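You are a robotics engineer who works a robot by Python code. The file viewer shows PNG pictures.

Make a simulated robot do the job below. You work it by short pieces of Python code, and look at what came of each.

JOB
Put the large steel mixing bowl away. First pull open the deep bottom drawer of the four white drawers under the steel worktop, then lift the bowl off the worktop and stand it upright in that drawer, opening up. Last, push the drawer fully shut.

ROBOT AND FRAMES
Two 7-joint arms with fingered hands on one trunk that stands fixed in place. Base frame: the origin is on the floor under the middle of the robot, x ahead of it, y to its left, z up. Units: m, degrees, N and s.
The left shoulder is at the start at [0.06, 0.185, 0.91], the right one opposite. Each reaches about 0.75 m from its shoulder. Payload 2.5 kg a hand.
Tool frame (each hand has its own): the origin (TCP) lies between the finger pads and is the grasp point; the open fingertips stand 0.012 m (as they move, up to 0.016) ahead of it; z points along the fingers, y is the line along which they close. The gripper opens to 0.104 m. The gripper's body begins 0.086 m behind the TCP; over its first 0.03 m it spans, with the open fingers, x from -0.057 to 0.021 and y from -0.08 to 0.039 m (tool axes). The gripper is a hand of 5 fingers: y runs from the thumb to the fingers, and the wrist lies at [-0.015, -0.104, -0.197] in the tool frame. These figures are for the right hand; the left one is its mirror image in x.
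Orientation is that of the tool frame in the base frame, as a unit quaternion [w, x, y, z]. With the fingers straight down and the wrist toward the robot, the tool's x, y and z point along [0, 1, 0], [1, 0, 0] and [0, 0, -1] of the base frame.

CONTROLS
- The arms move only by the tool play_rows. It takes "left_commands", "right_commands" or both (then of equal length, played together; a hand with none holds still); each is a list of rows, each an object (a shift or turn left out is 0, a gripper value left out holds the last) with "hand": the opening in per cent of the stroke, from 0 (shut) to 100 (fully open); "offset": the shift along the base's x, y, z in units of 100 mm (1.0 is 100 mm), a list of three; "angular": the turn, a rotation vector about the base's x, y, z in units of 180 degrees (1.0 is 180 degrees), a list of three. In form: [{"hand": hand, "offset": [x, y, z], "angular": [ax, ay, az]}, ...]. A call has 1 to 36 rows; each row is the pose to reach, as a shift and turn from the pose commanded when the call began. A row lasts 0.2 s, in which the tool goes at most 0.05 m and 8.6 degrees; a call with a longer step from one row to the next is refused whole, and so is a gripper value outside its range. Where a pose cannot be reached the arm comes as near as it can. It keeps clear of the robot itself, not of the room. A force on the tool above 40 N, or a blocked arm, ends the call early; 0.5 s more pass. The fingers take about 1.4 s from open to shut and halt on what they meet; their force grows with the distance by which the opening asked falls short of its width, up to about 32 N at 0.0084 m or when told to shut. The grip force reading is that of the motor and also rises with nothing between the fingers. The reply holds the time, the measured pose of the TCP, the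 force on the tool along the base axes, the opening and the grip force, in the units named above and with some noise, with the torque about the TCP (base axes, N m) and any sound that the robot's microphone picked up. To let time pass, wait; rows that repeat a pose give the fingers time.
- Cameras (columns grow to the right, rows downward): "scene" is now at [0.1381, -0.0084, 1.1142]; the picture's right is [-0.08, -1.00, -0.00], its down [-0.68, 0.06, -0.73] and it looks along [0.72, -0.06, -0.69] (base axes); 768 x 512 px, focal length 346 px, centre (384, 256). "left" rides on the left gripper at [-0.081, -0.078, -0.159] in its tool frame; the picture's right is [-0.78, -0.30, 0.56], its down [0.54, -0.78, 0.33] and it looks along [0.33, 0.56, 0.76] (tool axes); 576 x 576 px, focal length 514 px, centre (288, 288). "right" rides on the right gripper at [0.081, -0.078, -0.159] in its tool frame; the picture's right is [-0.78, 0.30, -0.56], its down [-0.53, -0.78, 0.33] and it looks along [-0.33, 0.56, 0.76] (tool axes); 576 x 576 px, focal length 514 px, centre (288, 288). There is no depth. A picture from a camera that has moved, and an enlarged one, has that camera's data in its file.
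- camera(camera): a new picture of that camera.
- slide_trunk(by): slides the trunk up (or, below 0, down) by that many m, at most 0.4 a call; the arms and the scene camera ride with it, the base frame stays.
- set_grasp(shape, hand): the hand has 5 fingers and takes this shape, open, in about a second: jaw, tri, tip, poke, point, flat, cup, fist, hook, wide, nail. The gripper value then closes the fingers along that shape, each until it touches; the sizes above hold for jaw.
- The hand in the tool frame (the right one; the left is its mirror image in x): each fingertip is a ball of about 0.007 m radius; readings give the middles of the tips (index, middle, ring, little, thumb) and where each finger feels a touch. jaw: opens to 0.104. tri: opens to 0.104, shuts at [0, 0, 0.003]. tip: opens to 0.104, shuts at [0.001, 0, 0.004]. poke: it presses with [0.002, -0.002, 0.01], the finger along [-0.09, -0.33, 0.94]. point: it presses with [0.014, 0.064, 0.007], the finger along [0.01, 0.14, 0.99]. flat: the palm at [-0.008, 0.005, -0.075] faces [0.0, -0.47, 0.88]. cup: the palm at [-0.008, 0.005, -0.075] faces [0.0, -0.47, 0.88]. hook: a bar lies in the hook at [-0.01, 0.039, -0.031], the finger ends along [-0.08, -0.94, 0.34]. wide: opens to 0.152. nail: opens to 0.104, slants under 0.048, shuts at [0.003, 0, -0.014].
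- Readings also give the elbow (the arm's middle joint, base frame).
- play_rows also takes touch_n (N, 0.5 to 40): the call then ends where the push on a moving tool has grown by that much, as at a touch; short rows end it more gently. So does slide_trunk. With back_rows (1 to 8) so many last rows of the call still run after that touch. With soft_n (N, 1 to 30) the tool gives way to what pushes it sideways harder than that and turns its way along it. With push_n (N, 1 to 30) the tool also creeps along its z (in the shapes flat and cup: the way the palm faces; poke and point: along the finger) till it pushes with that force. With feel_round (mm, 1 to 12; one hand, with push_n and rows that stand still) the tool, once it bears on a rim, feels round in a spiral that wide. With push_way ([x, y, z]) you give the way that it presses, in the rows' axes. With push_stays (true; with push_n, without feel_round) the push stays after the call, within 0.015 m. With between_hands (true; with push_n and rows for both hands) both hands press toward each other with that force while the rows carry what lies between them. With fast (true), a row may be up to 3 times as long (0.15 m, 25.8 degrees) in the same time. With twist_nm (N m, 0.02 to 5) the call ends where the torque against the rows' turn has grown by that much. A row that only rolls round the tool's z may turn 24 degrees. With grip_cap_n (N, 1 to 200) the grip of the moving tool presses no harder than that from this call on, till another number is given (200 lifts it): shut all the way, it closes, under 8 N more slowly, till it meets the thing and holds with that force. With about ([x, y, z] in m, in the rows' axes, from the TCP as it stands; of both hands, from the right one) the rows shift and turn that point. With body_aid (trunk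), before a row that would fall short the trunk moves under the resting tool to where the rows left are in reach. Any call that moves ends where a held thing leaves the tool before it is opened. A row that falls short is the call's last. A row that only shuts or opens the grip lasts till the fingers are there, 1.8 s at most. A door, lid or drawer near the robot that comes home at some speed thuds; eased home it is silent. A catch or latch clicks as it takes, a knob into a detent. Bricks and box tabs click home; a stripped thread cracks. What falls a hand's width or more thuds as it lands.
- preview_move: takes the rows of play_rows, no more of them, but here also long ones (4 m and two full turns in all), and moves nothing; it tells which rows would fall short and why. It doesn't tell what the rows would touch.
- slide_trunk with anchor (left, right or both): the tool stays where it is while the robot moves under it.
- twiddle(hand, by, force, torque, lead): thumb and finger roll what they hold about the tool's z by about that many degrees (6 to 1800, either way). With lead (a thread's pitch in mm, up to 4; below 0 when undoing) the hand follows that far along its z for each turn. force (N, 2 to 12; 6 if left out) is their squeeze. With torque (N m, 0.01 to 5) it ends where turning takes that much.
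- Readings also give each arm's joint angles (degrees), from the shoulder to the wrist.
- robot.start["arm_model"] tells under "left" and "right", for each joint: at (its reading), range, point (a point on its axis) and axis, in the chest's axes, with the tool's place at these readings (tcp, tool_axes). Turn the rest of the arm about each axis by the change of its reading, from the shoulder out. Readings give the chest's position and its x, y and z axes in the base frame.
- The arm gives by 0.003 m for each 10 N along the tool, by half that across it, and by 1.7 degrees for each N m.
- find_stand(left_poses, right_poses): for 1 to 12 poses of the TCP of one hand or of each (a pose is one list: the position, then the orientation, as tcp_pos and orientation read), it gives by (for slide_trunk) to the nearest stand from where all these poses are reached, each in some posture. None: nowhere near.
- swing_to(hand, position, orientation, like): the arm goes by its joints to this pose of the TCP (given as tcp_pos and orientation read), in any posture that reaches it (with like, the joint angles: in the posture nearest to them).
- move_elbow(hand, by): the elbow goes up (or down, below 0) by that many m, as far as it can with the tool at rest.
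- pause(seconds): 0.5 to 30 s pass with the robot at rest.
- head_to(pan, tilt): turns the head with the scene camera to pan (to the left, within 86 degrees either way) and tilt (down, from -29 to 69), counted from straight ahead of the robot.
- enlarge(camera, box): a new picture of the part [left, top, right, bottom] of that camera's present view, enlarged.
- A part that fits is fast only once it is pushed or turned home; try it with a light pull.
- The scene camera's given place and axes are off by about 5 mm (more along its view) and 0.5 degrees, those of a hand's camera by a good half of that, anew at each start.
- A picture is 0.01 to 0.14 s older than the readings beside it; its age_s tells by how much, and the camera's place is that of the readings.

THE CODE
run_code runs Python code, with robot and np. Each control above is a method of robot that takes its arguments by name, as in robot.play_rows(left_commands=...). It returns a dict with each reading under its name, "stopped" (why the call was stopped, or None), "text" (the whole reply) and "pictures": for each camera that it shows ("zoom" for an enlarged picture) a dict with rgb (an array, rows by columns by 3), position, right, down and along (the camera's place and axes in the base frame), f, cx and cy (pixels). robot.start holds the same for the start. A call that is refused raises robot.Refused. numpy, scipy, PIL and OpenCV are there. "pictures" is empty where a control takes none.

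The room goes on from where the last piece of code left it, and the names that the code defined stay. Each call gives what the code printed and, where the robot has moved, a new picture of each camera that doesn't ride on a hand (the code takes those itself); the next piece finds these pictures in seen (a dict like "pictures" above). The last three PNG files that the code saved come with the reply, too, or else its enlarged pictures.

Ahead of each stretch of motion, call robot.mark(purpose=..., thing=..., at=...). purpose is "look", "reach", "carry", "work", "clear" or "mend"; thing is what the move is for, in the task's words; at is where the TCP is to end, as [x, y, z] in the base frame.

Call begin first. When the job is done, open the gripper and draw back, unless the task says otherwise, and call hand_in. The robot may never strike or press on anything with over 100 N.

Request:
begin()

```text
The code runs in /workdir/runs/start0.
clock: 0.0
left_tcp_pos: [0.3784, 0.0519, 1.1365]
left_orientation: [0.0, 0.707, 0.707, -0.001]
left_force: [0.4, -0.3, 0.2]
left_ft_torque: [0.01, -0.02, -0.03]
left_grip_width: 0.1039
left_grip_force: 0.1
left_shape: jaw
left_fingertips: [[-0.0065, 0.057, 0.0027], [0.0117, 0.0593, 0.0052], [0.0282, 0.0596, 0.0001], [0.0429, 0.057, -0.0186], [0.0, -0.0585, 0.0015]]
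left_joint angles: [148.3, 11.0, -77.7, 52.2, 97.5, -115.3, 45.1]
left_elbow: [0.198, 0.219, 1.1421]
right_tcp_pos: [0.3706, -0.3345, 1.1495]
right_orientation: [-0.001, 0.707, 0.707, -0.001]
right_force: [0.3, -0.2, -0.8]
right_ft_torque: [-0.02, 0.02, 0.01]
right_grip_width: 0.1038
right_grip_force: 0.0
right_shape: jaw
right_fingertips: [[0.0061, 0.0579, 0.0034], [-0.0111, 0.0585, 0.0045], [-0.0284, 0.0594, -0.0006], [-0.0427, 0.0562, -0.019], [0.0001, -0.0593, 0.0024]]
right_joint angles: [-12.2, 146.6, 49.3, 38.2, 122.3, -106.9, -2.4]
right_elbow: [0.1226, -0.3216, 1.1358]
trunk travel left (down, up): [-0.465, 0.385]
chest position: [0.0026, -0.0012, 0.9099]
chest axes: [[1.0, 0.0, -0.0027], [0.0, 1.0, 0.0012], [0.0027, -0.0012, 1.0]]
head pan, tilt: [-4.8, 43.2]
at 0 s; pictures: scene
```

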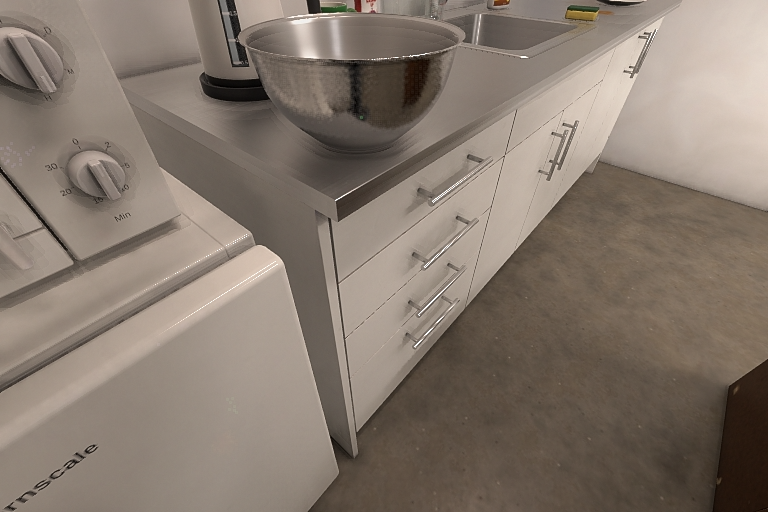

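```python
import numpy as np, json
from PIL import Image
s=robot.start
for k,v in s.items():
    if k not in('pictures','text'): print(k,v)
p=s['pictures']['scene']
print({k:v for k,v in p.items() if k!='rgb'})
for c in ['left','right']:
    r=robot.camera(camera=c)
    pp=r['pictures'][c]
    Image.fromarray(pp['rgb']).save(f'{c}0.png')
    print({k:v for k,v in pp.items() if k!='rgb'})
Image.fromarray(p['rgb']).resize((1536,1024),Image.LANCZOS).save('s0.png')
```

```text
stopped None
clock 0.0
left_tcp_pos [0.3784, 0.0519, 1.1365]
left_orientation [0.0, 0.707, 0.707, -0.001]
left_force [0.4, -0.3, 0.2]
left_ft_torque [0.01, -0.02, -0.03]
left_grip_width 0.1039
left_grip_force 0.1
left_shape jaw
left_fingertips [[-0.0065, 0.057, 0.0027], [0.0117, 0.0593, 0.0052], [0.0282, 0.0596, 0.0001], [0.0429, 0.057, -0.0186], [0.0, -0.0585, 0.0015]]
left_joint angles [148.3, 11.0, -77.7, 52.2, 97.5, -115.3, 45.1]
left_elbow [0.198, 0.219, 1.1421]
right_tcp_pos [0.3706, -0.3345, 1.1495]
right_orientation [-0.001, 0.707, 0.707, -0.001]
right_force [0.3, -0.2, -0.8]
right_ft_torque [-0.02, 0.02, 0.01]
right_grip_width 0.1038
right_grip_force 0.0
right_shape jaw
right_fingertips [[0.0061, 0.0579, 0.0034], [-0.0111, 0.0585, 0.0045], [-0.0284, 0.0594, -0.0006], [-0.0427, 0.0562, -0.019], [0.0001, -0.0593, 0.0024]]
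right_joint angles [-12.2, 146.6, 49.3, 38.2, 122.3, -106.9, -2.4]
right_elbow [0.1226, -0.3216, 1.1358]
trunk travel left (down, up) [-0.465, 0.385]
chest position [0.0026, -0.0012, 0.9099]
chest axes [[1.0, 0.0, -0.0027], [0.0, 1.0, 0.0012], [0.0027, -0.0012, 1.0]]
head pan, tilt [-4.8, 43.2]
arm_model {'left': {'at': [148.3, 11.0, -77.74, 52.16, 97.54, -115.31, 45.14], 'range': [[-66.0, 170.0], [-23.0, 147.0], [-147.0, 147.0], [2.0, 144.0], [-164.0, 164.0], [-115.0, 115.0], [-172.0, 172.0]], 'point': [[0.0576, 0.1259, 0.0], [0.0576, 0.1861, -0.0001], [0.0992, 0.2016, 0.0676], [0.1946, 0.2187, 0.2311], [0.224, 0.1813, 0.3003], [0.2672, 0.0704, 0.4264], [0.3005, 0.0703, 0.3826]], 'axis': [[0.0, -1.0, 0.0012], [-0.8522, 0.0006, 0.5232], [-0.5136, -0.1918, -0.8363], [0.8539, -0.2091, -0.4765], [-0.2492, 0.6396, -0.7272], [-0.5649, -0.7059, -0.4273], [-0.6046, 0.0017, 0.7965]], 'slides': [False, False, False, False, False, False, False], 'tcp': [0.3724, 0.055, 0.2296], 'tool_axes': [[0.0005, 1.0, -0.0018], [1.0, -0.0004, 0.0035], [0.0035, -0.0018, -1.0]]}, 'right': {'at': [-12.16, 146.58, 49.26, 38.2, 122.33, -106.92, -2.42], 'range': [[-66.0, 170.0], [-23.0, 147.0], [-147.0, 147.0], [2.0, 144.0], [-164.0, 164.0], [-115.0, 115.0], [-172.0, 172.0]], 'point': [[0.0576, -0.1237, 0.0003], [0.0576, -0.1839, 0.0003], [0.0716, -0.2284, 0.0665], [0.1189, -0.3197, 0.2264], [0.1574, -0.3398, 0.2983], [0.2588, -0.3468, 0.4388], [0.2921, -0.3469, 0.395]], 'axis': [[0.0, -1.0, 0.0012], [-0.9781, 0.0003, 0.208], [0.1736, -0.5498, 0.8171], [-0.6663, 0.5453, 0.5085], [0.5849, -0.0408, 0.8101], [-0.0344, -0.9991, -0.0255], [0.6051, -0.0005, -0.7962]], 'slides': [False, False, False, False, False, False, False], 'tcp': [0.3641, -0.3319, 0.242], 'tool_axes': [[0.0008, 1.0, -0.0001], [1.0, -0.0008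, 0.0041], [0.0041, -0.0001, -1.0]]}}
{'position': array([ 0.1381, -0.0084,  1.1142]), 'right': array([-0.0829, -0.9966, -0.001 ]), 'down': array([-0.6839,  0.0576, -0.7273]), 'along': array([ 0.7248, -0.0596, -0.6864]), 'f': 346.0, 'cx': 384.0, 'cy': 256.0, 'age_s': 0.122}
{'position': array([ 0.3011, -0.0288,  1.2982]), 'right': array([-0.2982, -0.7752, -0.5569]), 'down': array([-0.7764,  0.5364, -0.331 ]), 'along': array([ 0.5553,  0.3336, -0.7618]), 'f': 513.7, 'cx': 288.0, 'cy': 288.0, 'age_s': 0.098}
{'position': array([ 0.2933, -0.2546,  1.3077]), 'right': array([ 0.297 , -0.7774,  0.5545]), 'down': array([-0.7763, -0.5348, -0.3339]), 'along': array([ 0.5561, -0.3313, -0.7623]), 'f': 513.7, 'cx': 288.0, 'cy': 288.0, 'age_s': 0.119}
at 0 s; pictures: left0.png, right0.png, s0.png
```

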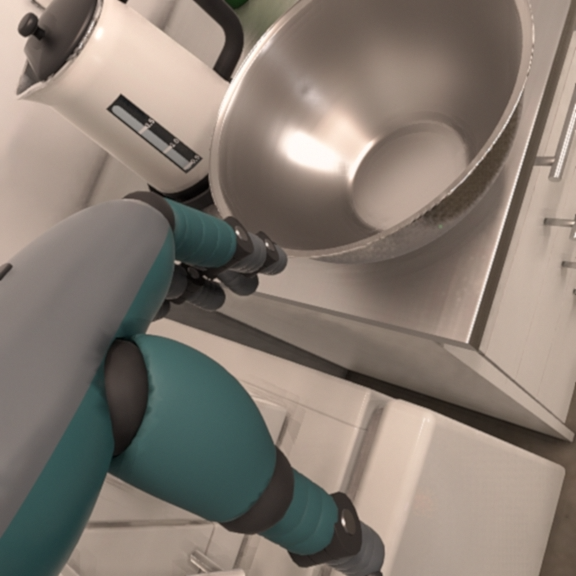

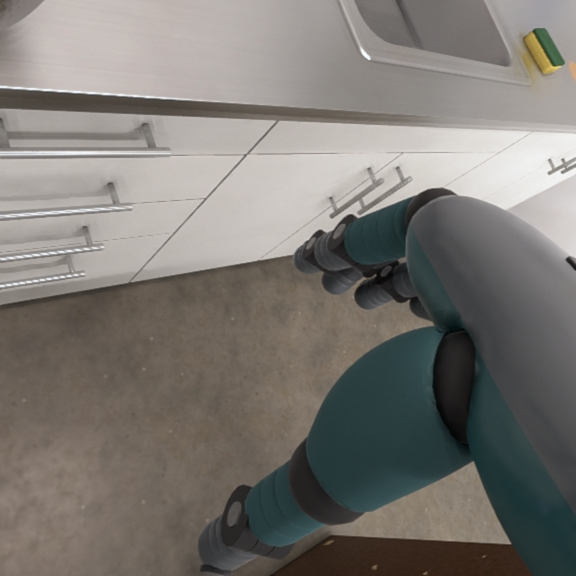

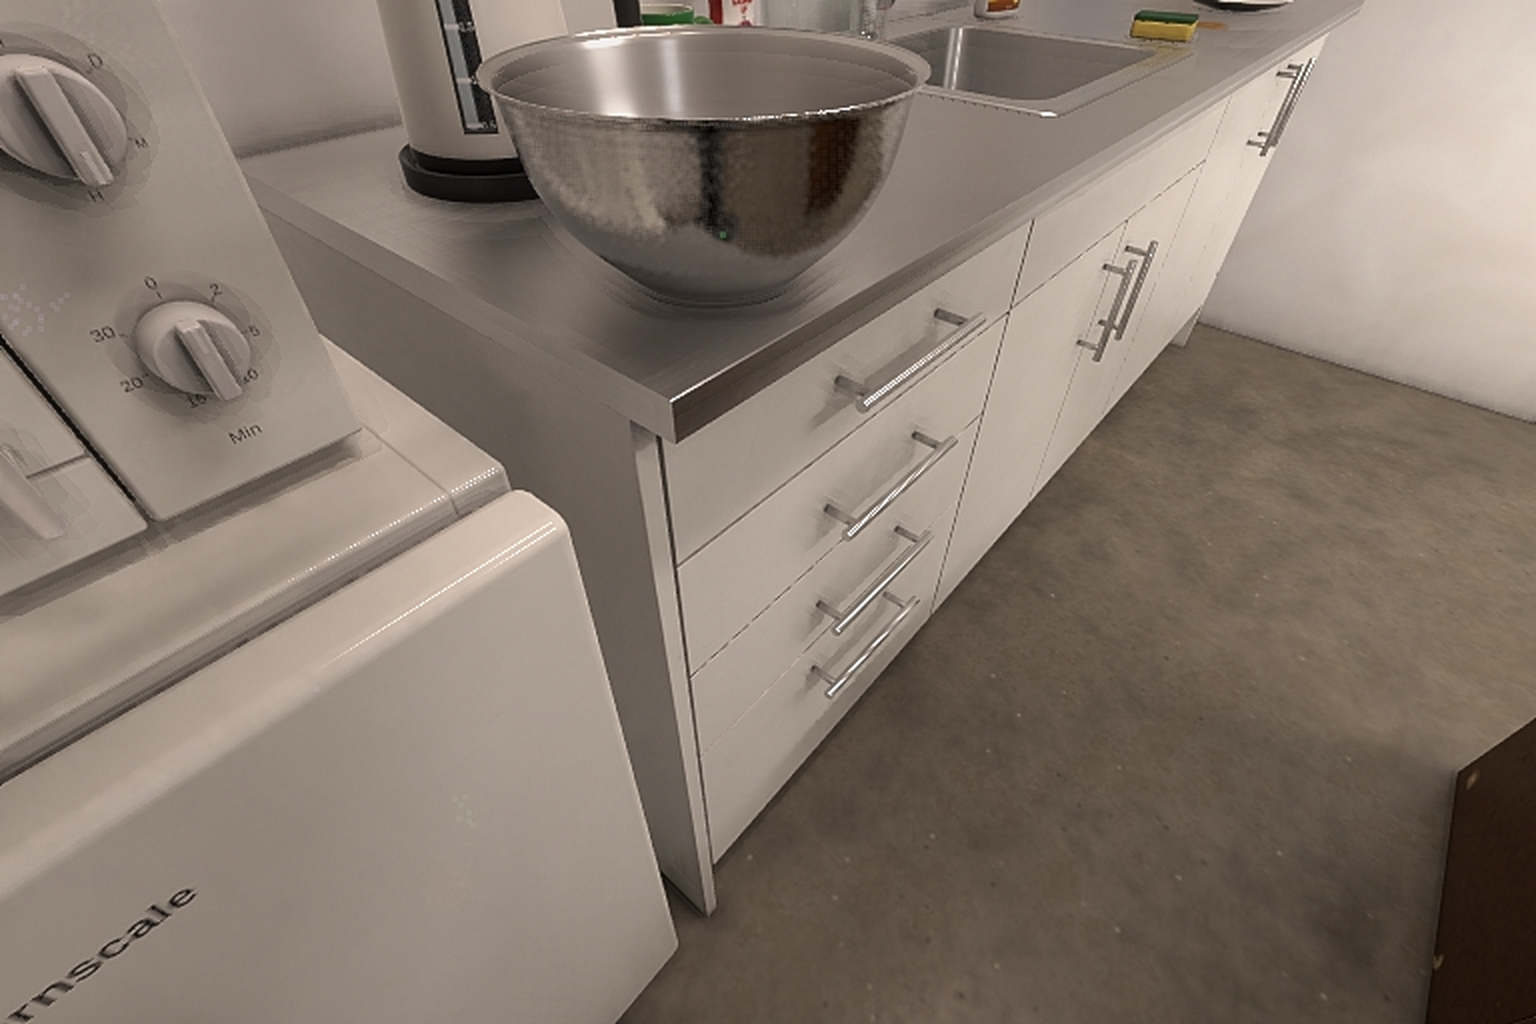

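```python
P0={'scene':robot.camera(camera='scene')['pictures']['scene'],'left':robot.camera(camera='left')['pictures']['left'],'right':robot.camera(camera='right')['pictures']['right']}
def ray(p,u,v):
    d=np.array(p['along'])+np.array(p['right'])*(u-p['cx'])/p['f']+np.array(p['down'])*(v-p['cy'])/p['f']
    return np.array(p['position']),d/np.linalg.norm(d)
def onz(p,u,v,z):
    o,d=ray(p,u,v); return o+d*(z-o[2])/d[2]
def onplane(p,u,v,p0,n):
    o,d=ray(p,u,v); return o+d*np.dot(np.array(p0)-o,n)/np.dot(d,n)
def proj(p,X):
    X=np.array(X)-p['position']; z=X@p['along']
    return np.stack([p['cx']+p['f']*(X@p['right'])/z,p['cy']+p['f']*(X@p['down'])/z],-1)
def tri(obs):
    A=np.zeros((3,3));b=np.zeros(3)
    for p,u,v in obs:
        o,d=ray(p,u,v);M=np.eye(3)-np.outer(d,d);A+=M;b+=M@o
    X=np.linalg.solve(A,b)
    return X,[np.round(proj(p,X)-[u,v],1).tolist() for p,u,v in obs]
Z={}
def zoom(c,box,name):
    r=robot.enlarge(camera=c,box=box); z=r['pictures']['zoom']; Z[name]=z
    Image.fromarray(z['rgb']).save(name+'.png'); print(name,z['rgb'].shape,z['f'],z['cx'],z['cy'])
    return z
zoom('scene',[320,130,540,380],'a')
zoom('right',[0,80,300,330],'b')
zoom('left',[400,120,576,470],'c')
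```

```text
a (512, 768, 3) 708.7 289.8 258.0
b (576, 576, 3) 986.3 553.0 447.4
c (576, 576, 3) 845.4 102.0 276.5
at 0 s; pictures: a.png, b.png, c.png
```

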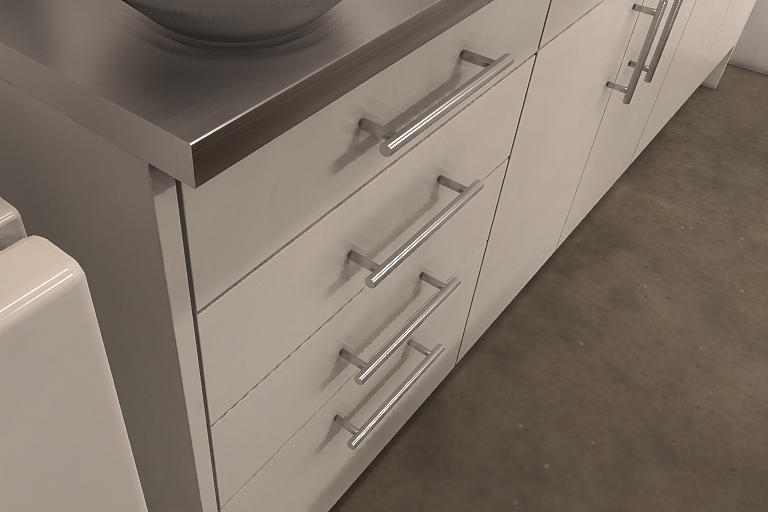

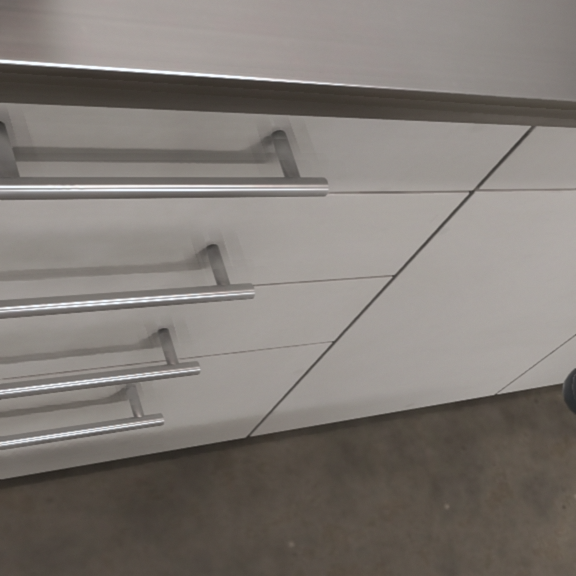

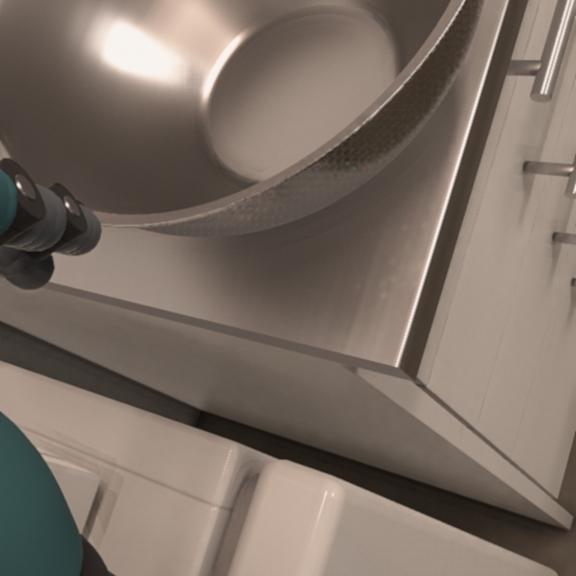

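```python
a,b,c=Z['a'],Z['b'],Z['c']
np.set_printoptions(precision=4,suppress=True,linewidth=150)
T={
'h1 far end':[(a,510,58),(b,327,186)],
'h2 far end':[(a,480,184),(b,254,291)],
'h3 far end':[(a,457,281),(b,200,368)],
'h4 far end':[(a,441,348),(b,164,419)],
'h1 far post':[(a,463,55),(b,279,135)],
'h2 far post':[(a,441,180),(b,212,248)],
'h3 far post':[(a,423,276),(b,163,332)],
'h4 far post':[(a,411,343),(b,132,387)],
'seam12':[(a,536,53),(b,473,191)],
'seam23':[(a,509,157),(b,394,275)],
'seam34':[(a,487,241),(b,333,342)],
'bot':[(a,456,365),(b,248,437)],
'top corner':[(a,191,144),(c,398,368)],
'h1 near end':[(a,386,150),(c,540,96)],
'h2 near post':[(a,351,256),(c,527,168)],
'h3 near post':[(a,343,353),(c,555,237)],
'foot':[(P0['scene'],355,457),(c,569,529)],
}
for k,v in T.items(): print(k,*tri(v))
print(onz(P0['scene'],355,457,0),onz(c,569,529,0))
```

```text
h1 far end [ 0.7356 -0.2639  0.7939] [[-2.3, -2.0], [0.8, 4.6]]
h2 far end [ 0.7376 -0.2643  0.6431] [[-1.5, -1.3], [0.6, 2.9]]
h3 far end [ 0.7401 -0.2647  0.4902] [[-1.2, -1.0], [0.4, 2.2]]
h4 far end [ 0.7435 -0.265   0.3563] [[-1.1, -0.9], [0.4, 2.0]]
h1 far post [ 0.7478 -0.2223  0.7925] [[-2.2, -2.0], [0.9, 4.6]]
h2 far post [ 0.7472 -0.2226  0.6446] [[-2.0, -1.7], [0.8, 4.0]]
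h3 far post [ 0.7481 -0.2228  0.4949] [[-1.4, -1.1], [0.5, 2.5]]
h4 far post [ 0.7526 -0.2242  0.3608] [[-1.4, -1.2], [0.5, 2.6]]
seam12 [ 0.8956 -0.3633  0.713 ] [[-2.1, -1.8], [0.5, 4.1]]
seam23 [ 0.8942 -0.3621  0.5636] [[-1.9, -1.5], [0.5, 3.5]]
seam34 [ 0.8948 -0.3624  0.4115] [[-1.3, -1.1], [0.4, 2.4]]
bot [ 0.8994 -0.3659  0.1101] [[-1.1, -0.9], [0.3, 1.9]]
top corner [0.4454 0.0178 0.9076] [[-1.5, -0.0], [1.5, -0.8]]
h1 near end [ 0.5927 -0.1222  0.7941] [[0.7, 0.1], [-0.9, 0.4]]
h2 near post [ 0.6315 -0.1095  0.6448] [[1.1, 0.1], [-1.4, 0.6]]
h3 near post [ 0.6334 -0.1098  0.4947] [[1.1, 0.1], [-1.4, 0.6]]
foot [ 0.4803  0.0478 -0.0208] [[0.9, -0.0], [-1.8, 0.8]]
[0.4742 0.0493 0.    ] [0.4774 0.0441 0.    ]
at 0 s; pictures: none, as the robot has not moved
```

```python
zoom('scene',[225,0,480,170],'d')
zoom('left',[190,0,550,360],'e')
zoom('right',[176,176,576,576],'f')
```

```text
d (512, 768, 3) 1042.2 478.9 771.0
e (576, 576, 3) 821.9 156.8 460.8
f (576, 576, 3) 739.7 161.3 161.3
at 0 s; pictures: d.png, e.png, f.png
```

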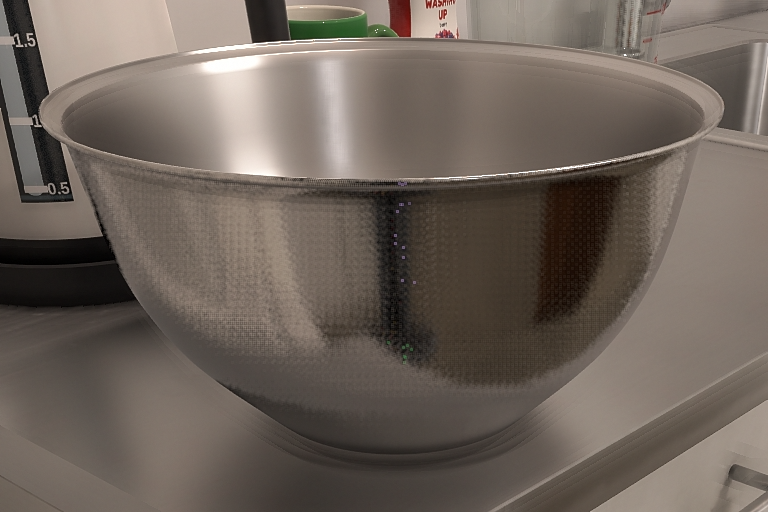

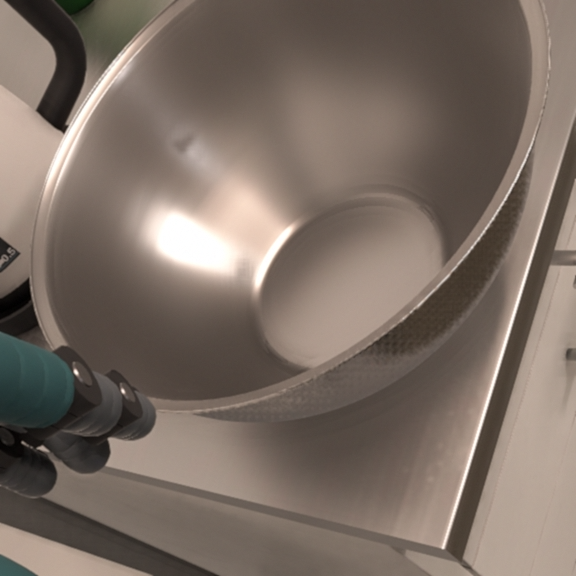

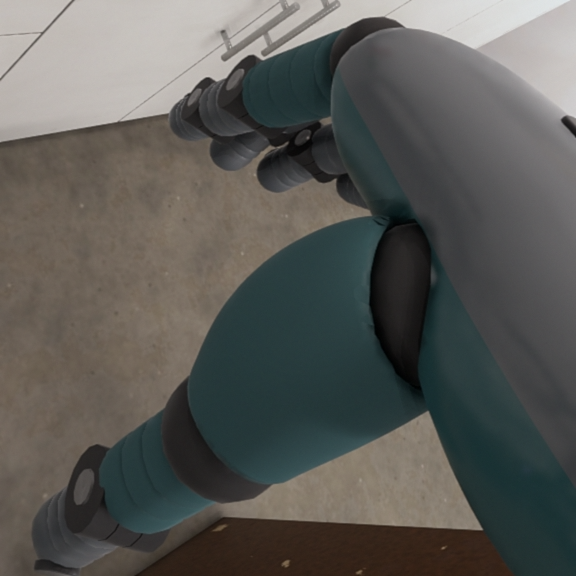

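```python
from scipy.optimize import least_squares
d_,e_=Z['d'],Z['e']
rimd=[(39,113),(50,93),(100,70),(200,50),(300,41),(400,38),(500,42),(600,53),(680,72),(724,107),(700,137),(650,155),(550,173),(400,181),(300,180),(200,172),(100,153),(55,134)]
rime=[(178,0),(120,52),(68,125),(40,200),(30,270),(38,320),(200,411),(260,397),(320,373),(380,337),(440,285),(490,225),(530,150),(550,70),(543,0)]
def res(x):
    r=[]
    for p,pts in((d_,rimd),(e_,rime)):
        th=np.linspace(0,2*np.pi,2000)
        C=proj(p,np.c_[x[0]+x[3]*np.cos(th),x[1]+x[3]*np.sin(th),np.full_like(th,x[2])])
        for q in pts: r.append(np.min(np.linalg.norm(C-q,axis=1)))
    return np.array(r)
f=least_squares(res,[0.6,0.03,1.03,0.14],diff_step=1e-3,x_scale=0.01)
print(f.x,np.round(f.fun,1))
def sd(X): X=np.array(X); return np.array([(X[0]-X[1])/2**.5,(X[0]+X[1])/2**.5,X[2]])
def xy(s,d,z): return np.array([(s+d)/2**.5,(d-s)/2**.5,z])
print('bowl sd',sd(f.x[:3]))
for k,v in T.items(): print(k,sd(tri(v)[0]))
S=P0['scene'];L=P0['left'];R=P0['right']
for k,v in {'fridge door corner':[(S,279,262),(L,431,416)],'fridge door back':[(S,259,246),(L,396,400)],'fridge bottom':[(S,339,473),(L,564,467)],'brown':[(S,729,386),(R,330,535)]}.items():
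    X,e=tri(v);print(k,X,sd(X),e)
print('bowl bottom',[sd(onz(e_,u,v,0.905)) for u,v in [(257,290),(305,368),(445,255),(380,195),(300,222)]])
print('kettle base',[sd(onz(S,u,v,0.905)) for u,v in [(203,90),(215,98),(240,101),(268,99)]])
```

```text
[ 0.6193 -0.0113  1.0275  0.1319] [6.6 1.7 0.8 2.2 3.6 4.1 5.1 5.1 4.6 2.1 3.2 2.4 0.5 3.6 4.3 5.  5.6 6.6 0.9 4.8 5.9 3.6 5.2 6.6 5.3 2.2 1.8 2.  1.3 1.2 0.4 0.2 0.4]
bowl sd [0.4459 0.4299 1.0275]
h1 far end [0.7068 0.3335 0.7939]
h2 far end [0.7084 0.3347 0.6431]
h3 far end [0.7105 0.3362 0.4902]
h4 far end [0.7131 0.3383 0.3563]
h1 far post [0.686  0.3716 0.7925]
h2 far post [0.6858 0.3709 0.6446]
h3 far post [0.6865 0.3714 0.4949]
h4 far post [0.6907 0.3736 0.3608]
seam12 [0.8902 0.3764 0.713 ]
seam23 [0.8883 0.3762 0.5636]
seam34 [0.8889 0.3765 0.4115]
bot [0.8947 0.3773 0.1101]
top corner [0.3024 0.3275 0.9076]
h1 near end [0.5055 0.3327 0.7941]
h2 near post [0.5239 0.3691 0.6448]
h3 near post [0.5255 0.3703 0.4947]
foot [ 0.3059  0.3735 -0.0208]
fridge door corner [0.4294 0.0874 0.8384] [0.2418 0.3654 0.8384] [[0.4, 0.0], [-0.4, 0.3]]
fridge door back [0.4564 0.112  0.8407] [0.2436 0.4019 0.8407] [[2.1, 0.0], [-2.1, 1.4]]
fridge bottom [ 0.4393  0.0912 -0.0077] [ 0.2461  0.3751 -0.0077] [[1.6, -0.1], [-2.0, 0.9]]
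brown [ 0.6169 -1.2827 -0.0739] [ 1.3432 -0.4708 -0.0739] [[-1.0, -0.6], [0.2, 1.0]]
bowl bottom [array([0.4352, 0.4878, 0.905 ]), array([0.387 , 0.4361, 0.905 ]), array([0.4615, 0.3747, 0.905 ]), array([0.5009, 0.4254, 0.905 ]), array([0.4834, 0.4738, 0.905 ])]
kettle base [array([0.3943, 0.7636, 0.905 ]), array([0.3865, 0.7099, 0.905 ]), array([0.406 , 0.6647, 0.905 ]), array([0.442 , 0.6365, 0.905 ])]
at 0 s; pictures: none, as the robot has not moved
```

```python
from scipy.spatial.transform import Rotation as Rot
print('brown on floor',[sd(onz(S,u,v,0)) for u,v in [(729,386),(768,360),(713,512)]],[sd(onz(R,u,v,0)) for u,v in [(330,535),(520,543),(272,576)]])
camof={id(a):0,id(d_):0,id(S):0,id(c):1,id(e_):1,id(L):1,id(b):2,id(R):2,id(Z['f']):2}
def corr(p,x):
    B=np.c_[p['right'],p['down'],p['along']]
    B2=B@Rot.from_rotvec(x[3:]).as_matrix()
    q=dict(p);q['position']=p['position']+B@x[:3];q['right'],q['down'],q['along']=B2.T
    return q
# structured model: yaw, dfront, dbar, s0,s1 (bar ends), post inset, z1..z4, sR (seam), zs1..3, zbot, corner(s,d,z), foot(s,d), bowl(4)
x0=np.r_[0,0.373,0.335,0.505,0.708,0.02,0.794,0.644,0.494,0.36,0.889,0.713,0.563,0.412,0.11,0.302,0.328,0.905,0.306,0.37,0.6193,-0.0113,1.0275,0.132,np.zeros(18)]
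def model(x):
    yaw,df,db,s0,s1,pi,z1,z2,z3,z4,sR,q1,q2,q3,qb,cs,cd,cz,fs,fd=x[:20]
    Rz=Rot.from_euler('z',yaw).as_matrix()
    W=lambda s,d,z:Rz@xy(s,d,z)
    M={}
    for i,z in enumerate([z1,z2,z3,z4],1):
        M[f'h{i} far end']=W(s1,db,z);M[f'h{i} near end']=W(s0,db,z);M[f'h{i} far post']=W(s1-pi,df,z);M[f'h{i} near post']=W(s0+pi,df,z)
    M['seam12']=W(sR,df,q1);M['seam23']=W(sR,df,q2);M['seam34']=W(sR,df,q3);M['bot']=W(sR,df,qb);M['top corner']=W(cs,cd,cz);M['foot']=W(fs,fd,0)
    return M
T2=dict(T);T2.update({'h2 near end':[(a,370,282)],'h3 near end':[(a,359,380)],'h4 near end':[(a,352,445)],'h4 near post':[(a,337,419)],'h1 near post':[(a,363,124)]})
def res2(x):
    M=model(x);r=[]
    cx=x[24:].reshape(3,6)
    for k,v in T2.items():
        for p,u,w in v: r+=list((proj(corr(p,cx[camof[id(p)]]),M[k])-[u,w])/1.2)
    th=np.linspace(0,2*np.pi,721)
    for p,pts in((d_,rimd),(e_,rime)):
        C=proj(corr(p,cx[camof[id(p)]]),np.c_[x[20]+x[23]*np.cos(th),x[21]+x[23]*np.sin(th),np.full_like(th,x[22])])
        for q in pts:
            i=min(np.argmin(np.linalg.norm(C-q,axis=1)),719);t=C[i+1]-C[i];t/=np.linalg.norm(t)
            r.append((t[0]*(q[1]-C[i][1])-t[1]*(q[0]-C[i][0]))/1.5)
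    for i,k in enumerate([1,.6,.6]):
        r+=list(cx[i,:3]/(np.array([.003,.003,.005])*k))+list(cx[i,3:]/(np.radians(.35)*k))
    return np.array(r)
f2=least_squares(res2,x0,x_scale=0.01)
x=f2.x
print(dict(zip('yaw,df,db,s0,s1,pi,z1,z2,z3,z4,sR,q1,q2,q3,qb,cs,cd,cz,fs,fd,bx,by,bz,br'.split(','),np.round(x[:24],4))))
print(x[24:].reshape(3,6),np.sqrt(np.mean(f2.fun**2)))
print(np.sqrt(np.diag(np.linalg.inv(f2.jac.T@f2.jac)))[:24])
CX=x[24:].reshape(3,6).copy()
```

```text
brown on floor [array([ 1.2656, -0.4385,  0.    ]), array([ 1.4735, -0.5353,  0.    ]), array([ 0.8137, -0.4385,  0.    ])] [array([ 1.2927, -0.4414,  0.    ]), array([ 2.0969, -0.8501,  0.    ]), array([ 1.0747, -0.4464,  0.    ])]
{'yaw': np.float64(-0.0008), 'df': np.float64(0.3653), 'db': np.float64(0.3291), 's0': np.float64(0.4983), 's1': np.float64(0.6971), 'pi': np.float64(0.02), 'z1': np.float64(0.8067), 'z2': np.float64(0.661), 'z3': np.float64(0.5159), 'z4': np.float64(0.3917), 'sR': np.float64(0.8667), 'q1': np.float64(0.7368), 'q2': np.float64(0.5916), 'q3': np.float64(0.4455), 'qb': np.float64(0.1639), 'cs': np.float64(0.301), 'cd': np.float64(0.3266), 'cz': np.float64(0.9131), 'fs': np.float64(0.3077), 'fd': np.float64(0.3696), 'bx': np.float64(0.6097), 'by': np.float64(-0.0101), 'bz': np.float64(1.036), 'br': np.float64(0.1292)}
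[[-0.0006 -0.0002 -0.0065  0.0079  0.0021 -0.0084]
 [ 0.0003  0.0002  0.0015  0.0008  0.0002 -0.0004]
 [ 0.0004 -0.0002  0.0011 -0.0018 -0.0038  0.0025]] 0.5752958115410216
[0.0047 0.0034 0.0032 0.0032 0.0046 0.0005 0.0044 0.0056 0.0068 0.0078 0.0068 0.0054 0.0068 0.0081 0.0108 0.0023 0.0028 0.0038 0.0032 0.0031 0.0038
 0.0017 0.0029 0.0013]
at 0 s; pictures: none, as the robot has not moved
```

```python
AM=robot.start['arm_model']
def fk(h,q,cz=0.91):
    m=AM[h];Rm=np.eye(3);t=np.zeros(3);pts=[];axs=[]
    for i in range(7):
        p=np.array(m['point'][i]);ax=np.array(m['axis'][i]);ax=ax/np.linalg.norm(ax)
        pts.append(Rm@p+t);axs.append(Rm@ax)
        Ri=Rot.from_rotvec(ax*np.radians(q[i]-m['at'][i])).as_matrix()
        t=Rm@(p-Ri@p)+t;Rm=Rm@Ri
    off=np.array([0.0026,-0.0012,cz])
    return Rm@np.array(m['tcp'])+t+off,Rm@np.array(m['tool_axes']).T,np.array(pts)+off,np.array(axs)
for h in('left','right'):
    X,Rm,pts,axs=fk(h,AM[h]['at']);print(X,Rm,pts,np.linalg.norm(np.diff(pts,axis=0),axis=1),np.linalg.norm(pts[3]-pts[1]),np.linalg.norm(pts[5]-pts[3]))
    X,Rm,pts,axs=fk(h,[0,0,0,90,0,0,0]);print('zero',X,Rm,pts,axs,sep='\n')
r=robot.preview_move(right_commands=[{'offset':[0,0,-1]},{'offset':[0,0,-3]}]);print(r)
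```

```text
[0.375  0.0538 1.1396] [[ 0.0005  1.      0.0035]
 [ 1.     -0.0004 -0.0018]
 [-0.0018  0.0035 -1.    ]] [[0.0602 0.1247 0.91  ]
 [0.0602 0.1849 0.9099]
 [0.1018 0.2004 0.9776]
 [0.1972 0.2175 1.1411]
 [0.2266 0.1801 1.2103]
 [0.2698 0.0692 1.3364]
 [0.3031 0.0691 1.2926]] [0.0602 0.081  0.1901 0.084  0.1734 0.055 ] 0.27071239351016047 0.2557454593927329
zero
[0.5564 0.1696 0.5862]
[[-0.      0.5997  0.8002]
 [ 1.      0.001  -0.0007]
 [-0.0011  0.8002 -0.5997]]
[[0.0602 0.1247 0.91  ]
 [0.0602 0.1849 0.91  ]
 [0.0604 0.1848 0.829 ]
 [0.0809 0.1846 0.64  ]
 [0.1625 0.1846 0.6203]
 [0.3359 0.1846 0.6208]
 [0.3909 0.1846 0.6209]]
[[ 0.     -1.      0.0012]
 [ 1.     -0.      0.0027]
 [-0.0026  0.0012  1.    ]
 [ 0.0001 -1.      0.0012]
 [-1.     -0.0001 -0.0026]
 [ 0.     -1.      0.0012]
 [-1.     -0.     -0.0027]]
[ 0.3667 -0.3331  1.152 ] [[ 0.0008  1.      0.0041]
 [ 1.     -0.0008 -0.0001]
 [-0.0001  0.0041 -1.    ]] [[ 0.0602 -0.1249  0.9103]
 [ 0.0602 -0.1851  0.9103]
 [ 0.0742 -0.2296  0.9765]
 [ 0.1215 -0.3209  1.1364]
 [ 0.16   -0.341   1.2083]
 [ 0.2614 -0.348   1.3488]
 [ 0.2947 -0.3481  1.305 ]] [0.0602 0.081  0.1901 0.084  0.1734 0.055 ] 0.27077765786711433 0.25577368902997033
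zero
[ 0.5564 -0.1704  0.5864]
[[ 0.0001  0.5997  0.8003]
 [ 1.      0.0008 -0.0008]
 [-0.0011  0.8003 -0.5997]]
[[ 0.0602 -0.1249  0.9103]
 [ 0.0602 -0.1851  0.9103]
 [ 0.0604 -0.1852  0.8293]
 [ 0.0809 -0.1855  0.6403]
 [ 0.1625 -0.1854  0.6205]
 [ 0.3359 -0.1854  0.621 ]
 [ 0.3909 -0.1855  0.6212]]
[[ 0.     -1.      0.0012]
 [-1.      0.     -0.0027]
 [ 0.0027 -0.0012 -1.    ]
 [-0.0001 -1.      0.0012]
 [ 1.     -0.0001  0.0027]
 [-0.0001 -1.      0.0011]
 [ 1.     -0.0001  0.0027]]
{'stopped': None, 'text': 'every row is in reach\nright fingertips at the last pose, as now bent (base frame): [[0.427, -0.328, 0.847], [0.428, -0.345, 0.846], [0.428, -0.362, 0.85], [0.426, -0.377, 0.869], [0.31, -0.333, 0.848]]', 'every row is in reach': '', 'right fingertips at the last pose, as now bent (base frame)': [[0.427, -0.328, 0.847], [0.428, -0.345, 0.846], [0.428, -0.362, 0.85], [0.426, -0.377, 0.869], [0.31, -0.333, 0.848]], 'pictures': {}}
at 0 s; pictures: scene
```

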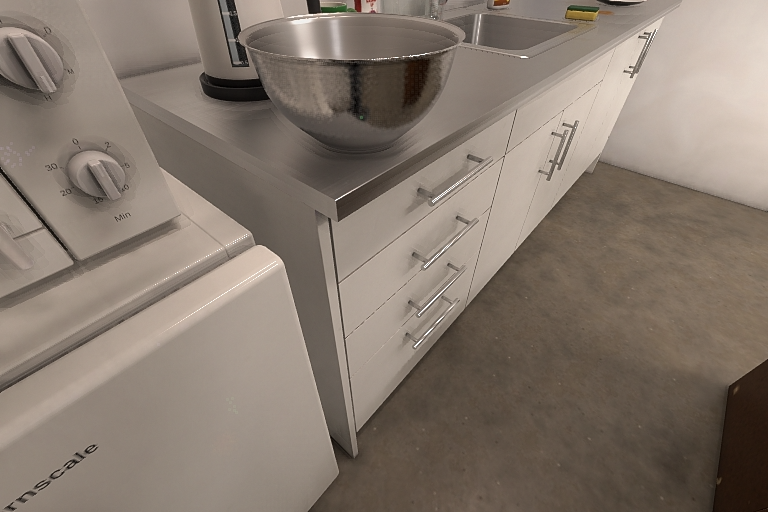

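```python
print('microwave corner',sd(onz(S,180,214,0.86)),sd(onz(S,76,262,0.86)),'fridge door top edge',sd(onz(S,0,420,0.84)))
robot.mark(purpose='look',thing='floor space in front of the bottom drawer',at=[0.3706,-0.3345,1.1495])
r=robot.head_to(pan=-38,tilt=60)
print(r['text'])
S1=r['pictures']['scene'] if r['pictures'] else robot.camera(camera='scene')['pictures']['scene']
Image.fromarray(S1['rgb']).resize((1536,1024),Image.LANCZOS).save('s1.png')
print({k:v for k,v in S1.items() if k!='rgb'})
```

```text
microwave corner [0.2046 0.5061 0.86  ] [0.0928 0.5076 0.86  ] fridge door top edge [-0.0058  0.3866  0.84  ]
clock: 1.4
left_tcp_pos: [0.3787, 0.0518, 1.1363]
left_orientation: [-0.002, 0.707, 0.707, -0.001]
left_force: [0.9, -0.1, 0.1]
left_ft_torque: [0.01, -0.03, 0.01]
left_grip_width: 0.1039
left_grip_force: 0.0
left_shape: jaw
left_fingertips: [[-0.0065, 0.057, 0.0027], [0.0117, 0.0593, 0.0052], [0.0282, 0.0596, 0.0001], [0.0429, 0.057, -0.0186], [0.0, -0.0585, 0.0015]]
left_joint angles: [148.3, 10.9, -77.8, 52.0, 97.5, -115.3, 45.0]
left_elbow: [0.198, 0.219, 1.1421]
right_tcp_pos: [0.3705, -0.3346, 1.1495]
right_orientation: [-0.001, 0.707, 0.707, 0.0]
right_force: [0.6, 1.0, 0.1]
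right_ft_torque: [0.03, -0.01, 0.01]
right_grip_width: 0.1038
right_grip_force: 0.0
right_shape: jaw
right_fingertips: [[0.0061, 0.0579, 0.0034], [-0.0111, 0.0585, 0.0045], [-0.0284, 0.0594, -0.0006], [-0.0427, 0.0562, -0.019], [0.0001, -0.0593, 0.0024]]
right_joint angles: [-12.3, 146.7, 49.3, 38.0, 122.4, -107.0, -2.5]
right_elbow: [0.1226, -0.3216, 1.1358]
trunk travel left (down, up): [-0.465, 0.385]
chest position: [0.0026, -0.0012, 0.9099]
chest axes: [[1.0, 0.0, -0.0027], [0.0, 1.0, 0.0012], [0.0027, -0.0012, 1.0]]
head pan, tilt: [-38.0, 60.1]
{'position': array([ 0.1068, -0.0434,  1.0914]), 'right': array([-0.6154, -0.7882,  0.0007]), 'down': array([-0.6844,  0.5339, -0.4965]), 'along': array([ 0.391 , -0.3059, -0.8681]), 'f': 346.0, 'cx': 384.0, 'cy': 256.0, 'age_s': 0.114}
at 1 s; pictures: scene, s1.png
```

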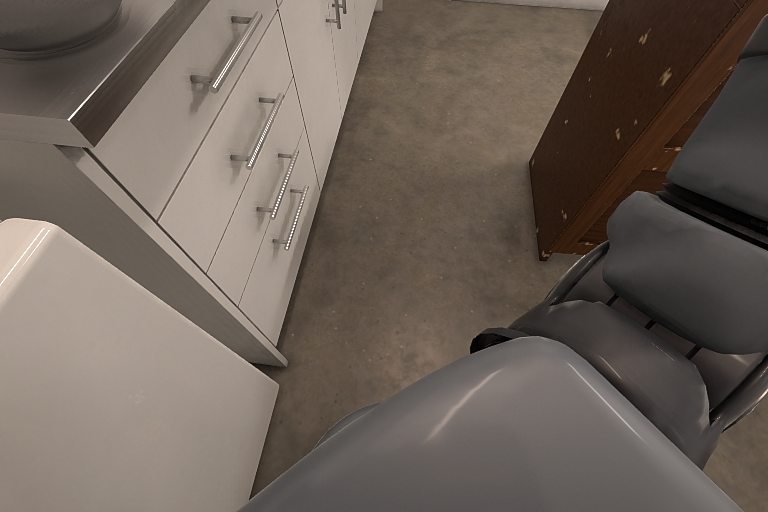

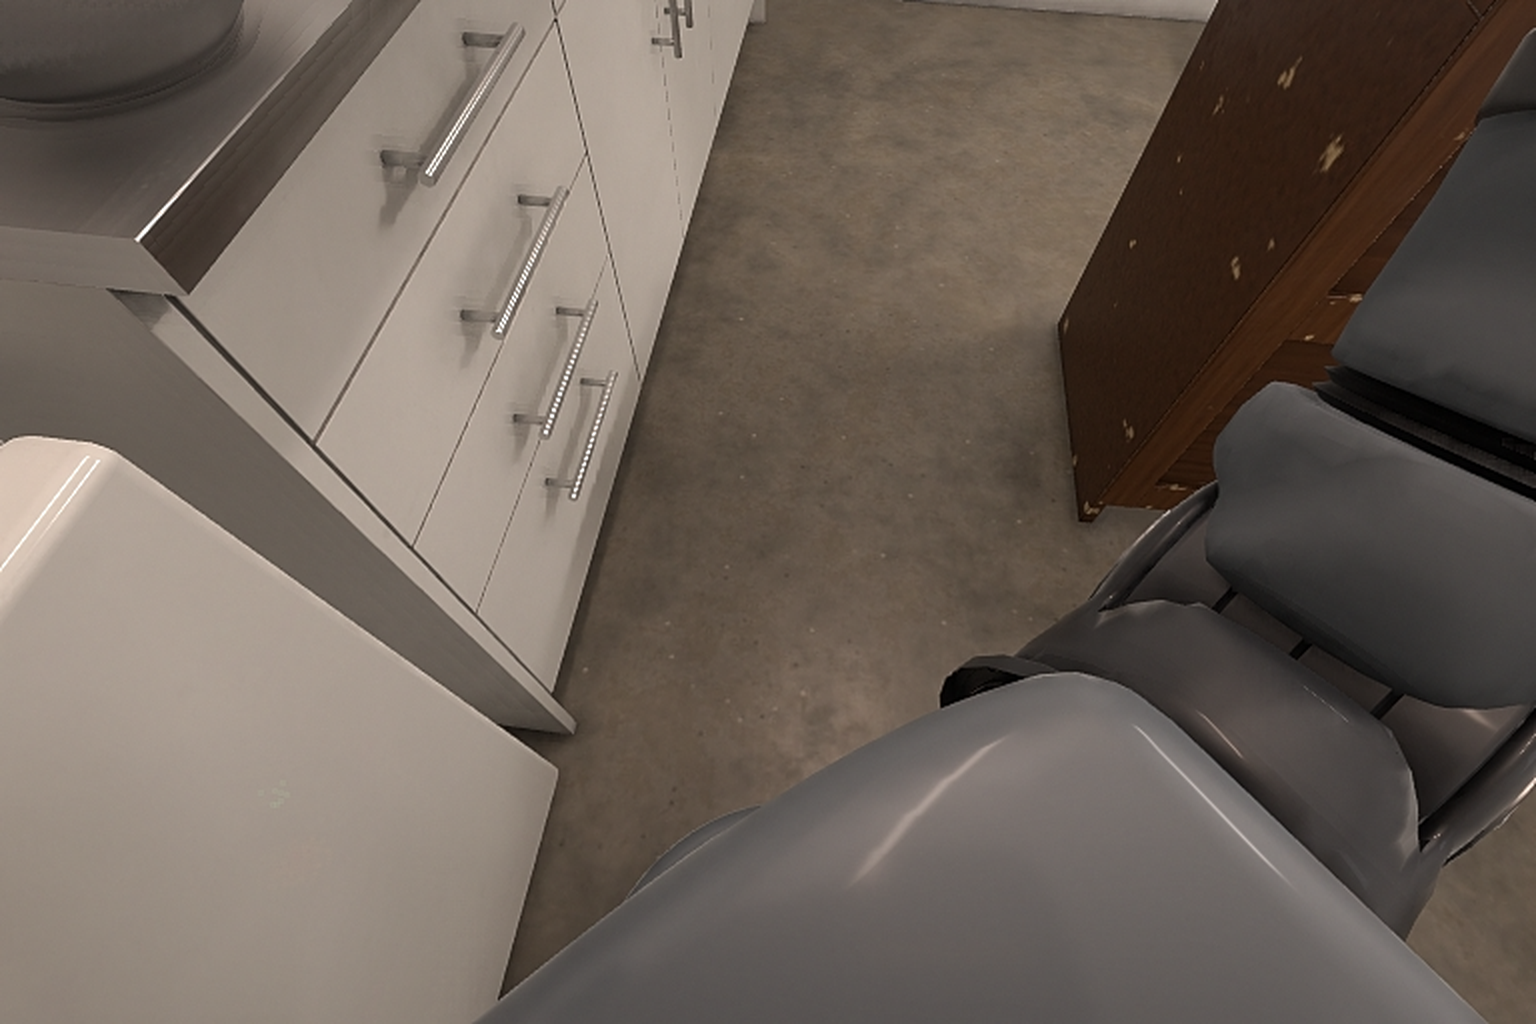

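```python
print([sd(onz(S1,u,v,0)) for u,v in [(543,261),(529,163),(287,367),(279,385)]])
g=zoom('scene',[200,130,380,380],'g')
```

```text
[array([ 0.7754, -0.4509,  0.    ]), array([ 1.2588, -0.4414,  0.    ]), array([0.2997, 0.368 , 0.    ]), array([0.2456, 0.3781, 0.    ])]
g (512, 768, 3) 708.7 576.5 258.0
at 1 s; pictures: g.png
```

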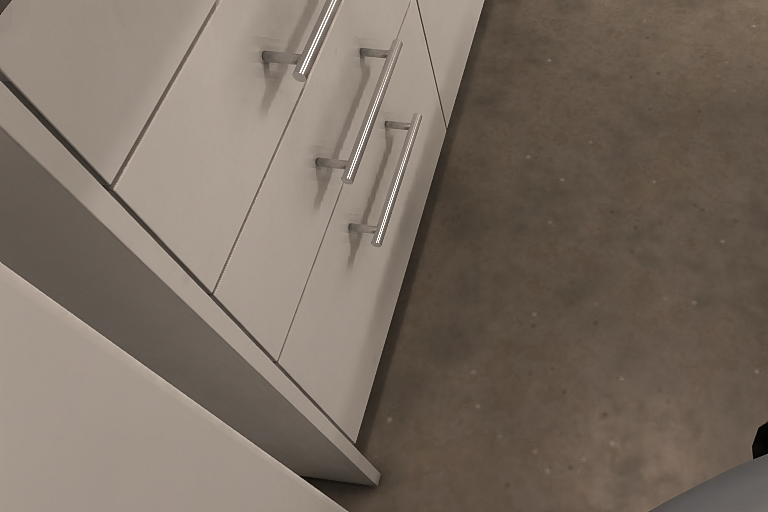

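```python
camof[id(g)]=0;camof[id(S1)]=0
for k,uv in {'h4 far end':(418,116),'h4 near end':(376,243),'h4 far post':(388,125),'h4 near post':(352,228),'h3 far end':(398,42),'h3 near end':(347,180),'h3 far post':(362,52),'h3 near post':(318,162),'h2 near end':(300,76),'h2 near post':(265,57),'bot':(446,131),'foot':(377,486)}.items():
    T2[k]=T2[k]+[(g,*uv)]
for k,uv in {'top corner':(68.5,120),'h1 near end':(213.5,90),'h1 far end':(259,14),'seam12':(278,9),'seam23':(293.5,76),'seam34':(305,127)}.items(): T2[k]=T2[k]+[(S1,*uv)]
f2=least_squares(res2,x0,x_scale=0.01);x=f2.x
print({k:float(v) for k,v in zip('yaw,df,db,s0,s1,pi,z1,z2,z3,z4,sR,q1,q2,q3,qb,cs,cd,cz,fs,fd,bx,by,bz,br'.split(','),np.round(x[:24],4))})
print(x[24:].reshape(3,6),np.sqrt(np.mean(f2.fun**2)))
print(np.sqrt(np.diag(np.linalg.inv(f2.jac.T@f2.jac)))[:24])
CX=x[24:].reshape(3,6).copy()
gc=corr(g,CX[0]);D=np.array([1,1,0])/2**.5;Sv=np.array([1,-1,0])/2**.5;UP=np.array([0,0,1.])
for uv in [(113,189),(215,292),(278,362),(355,442)]: print(sd(onplane(gc,*uv,D*x[1],D)))
```

```text
{'yaw': -0.0007, 'df': 0.3654, 'db': 0.3289, 's0': 0.4971, 's1': 0.6966, 'pi': 0.0197, 'z1': 0.8051, 'z2': 0.6588, 'z3': 0.5131, 'z4': 0.3878, 'sR': 0.8668, 'q1': 0.7349, 'q2': 0.589, 'q3': 0.4418, 'qb': 0.1572, 'cs': 0.2994, 'cd': 0.3267, 'cz': 0.9112, 'fs': 0.3022, 'fd': 0.3686, 'bx': 0.61, 'by': -0.009, 'bz': 1.0353, 'br': 0.1302}
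[[-0.001   0.0024 -0.009   0.0081  0.0011 -0.0087]
 [-0.0003  0.001  -0.0009 -0.0017 -0.0006 -0.0001]
 [ 0.0003 -0.0001  0.0007 -0.0031 -0.0048  0.0021]] 0.6102074825610566
[0.0037 0.0027 0.0025 0.0025 0.0036 0.0004 0.0033 0.004  0.0047 0.0054 0.0052 0.0039 0.0048 0.0057 0.0074 0.0018 0.0023 0.003  0.0021 0.0019 0.0033
 0.0014 0.0024 0.0009]
[0.3216 0.3654 0.7335]
[0.3242 0.3654 0.5885]
[0.3219 0.3654 0.4443]
[0.3229 0.3654 0.1595]
at 1 s; pictures: none, as the robot has not moved
```

```python
def q2R(q): return Rot.from_quat([q[1],q[2],q[3],q[0]]).as_matrix()
def R2q(Rm):
    q=Rot.from_matrix(Rm).as_quat(); return [float(q[3]),float(q[0]),float(q[1]),float(q[2])]
def rv(ax,deg): ax=np.array(ax,float); return Rot.from_rotvec(ax/np.linalg.norm(ax)*np.radians(deg)).as_matrix()
def Rhandle(th,psi=0):
    t=np.radians(th); z=D*np.cos(t)-UP*np.sin(t); y=D*np.sin(t)+UP*np.cos(t)
    return rv(y,-psi)@np.c_[np.cross(y,z),y,z]
def Rrim(phi,al,be):
    o=np.array([np.cos(np.radians(phi)),np.sin(np.radians(phi)),0]);z=-UP;y=o;xx=np.cross(y,z)
    R0=np.c_[xx,y,z]
    return R0@rv([1,0,0],al)@rv([0,1,0],be)
def ik(h,X,Rm,cz,q0,w=0.002,qref=None):
    rg=np.array(AM[h]['range']);q0=np.clip(q0,rg[:,0]+.01,rg[:,1]-.01);qref=q0 if qref is None else qref
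    def r(q):
        X1,R1,_,_=fk(h,q,cz)
        return np.r_[(X1-X)*100,Rot.from_matrix(R1@Rm.T).as_rotvec()*20,(q-qref)*w]
    f=least_squares(r,q0,bounds=(rg[:,0],rg[:,1]),max_nfev=60)
    return f.x,np.linalg.norm(f.fun[:6])
def iks(h,X,Rm,cz,n=12):
    rg=np.array(AM[h]['range']);rs=np.random.RandomState(0);out=[]
    for i in range(n):
        q,e=ik(h,X,Rm,cz,rs.uniform(rg[:,0],rg[:,1])*0.7,w=0.0002)
        if e<0.05: out.append((np.min(np.minimum(q-rg[:,0],rg[:,1]-q)),q))
    out.sort(key=lambda t:-t[0]);return out
print(sd(Rhandle(50,10)[:,2]),Rrim(-90,40,20))
for name,X,Rm,cz in [('handle',xy(.585,.33,.38),Rhandle(50,10),.63),('pulled',xy(.585,-.07,.38),Rhandle(50,10),.63),
   ('pick',np.array([.61+.118*np.cos(np.radians(-110)),-.009+.118*np.sin(np.radians(-110)),1.005]),Rrim(-110,38,20),1.05),
   ('place',xy(.61,.13,.27),Rrim(-70,38,20),.63)]:
    print(name)
    for m,q in iks('right',X,Rm,cz)[:5]:
        pts=fk('right',q,cz)[2];print('  ',round(m),np.round(q),'elbow',sd(pts[3]),'wrist',sd(pts[5]))
```

```text
[ 0.1736  0.633  -0.7544] [[ 0.9397  0.      0.342 ]
 [-0.2198 -0.766   0.604 ]
 [ 0.262  -0.6428 -0.7198]]
handle
   57 [ 60.  43. -73.  59. -14.  21.  75.] elbow [ 0.4256 -0.0794  0.5318] wrist [0.5656 0.1234 0.4636]
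   57 [ 58.  43. -69.  59. -21.  22.  79.] elbow [ 0.4231 -0.0797  0.5258] wrist [0.5656 0.1234 0.4636]
   57 [ 53.  41. -59.  59. -36.  24.  88.] elbow [ 0.4166 -0.0789  0.5114] wrist [0.5656 0.1234 0.4636]
   54 [ 42.  31. -26.  59. -76.  36. 105.] elbow [ 0.3874 -0.06    0.4667] wrist [0.5656 0.1234 0.4636]
   53 [ 41.  30. -24.  59. 102. -37. -75.] elbow [ 0.3852 -0.0579  0.4643] wrist [0.5656 0.1235 0.4637]
pulled
   43 [ 44.  93. -93.  64.  28.  72.  42.] elbow [ 0.3674 -0.2772  0.6253] wrist [ 0.5656 -0.2766  0.4636]
   43 [ 19.  93. -70.  64.  30.  72.  41.] elbow [ 0.3703 -0.2742  0.6288] wrist [ 0.5656 -0.2766  0.4636]
   28 [-38.  69.  26.  64. -16.  69.  66.] elbow [ 0.3257 -0.2973  0.5498] wrist [ 0.5656 -0.2766  0.4636]
   26 [-40.  70.  25.  64. -13.  69.  65.] elbow [ 0.3277 -0.2978  0.555 ] wrist [ 0.5656 -0.2766  0.4636]
   25 [-41.  71.  25.  64. -11.  69.  64.] elbow [ 0.3295 -0.298   0.5596] wrist [ 0.5656 -0.2766  0.4636]
pick
   0 [  94.   20.  -59.   68.   64. -115.  161.] elbow [0.4108 0.0387 1.0798] wrist [0.4256 0.2576 1.2113]
   0 [  94.   20.  -59.   68.   64. -115.  161.] elbow [0.4108 0.0387 1.0798] wrist [0.4256 0.2576 1.2113]
   0 [  94.   20.  -59.   68.   64. -115.  161.] elbow [0.4108 0.0387 1.0798] wrist [0.4256 0.2576 1.2113]
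   0 [  94.   20.  -59.   68. -116.  115.  -19.] elbow [0.4108 0.0387 1.0798] wrist [0.4258 0.2576 1.2113]
place
   52 [ 54.  53. -62.  61.  77. -63.  85.] elbow [ 0.4233 -0.1301  0.5346] wrist [0.6014 0.044  0.4763]
   50 [ 50.  52. -55.  61.  73. -65.  84.] elbow [ 0.4199 -0.1293  0.5257] wrist [0.6014 0.044  0.4763]
   46 [  46.   50.  -46.   61. -112.   69.  -97.] elbow [ 0.4144 -0.1266  0.5127] wrist [0.6015 0.0439 0.4763]
   39 [  39.   44.  -27.   61. -124.   76. -101.] elbow [ 0.4014 -0.1152  0.4867] wrist [0.6015 0.0439 0.4763]
   36 [  80.   54. -111.   61.  -75.   46.  -96.] elbow [ 0.4403 -0.1163  0.5938] wrist [0.6015 0.0439 0.4763]
at 1 s; pictures: none, as the robot has not moved
```

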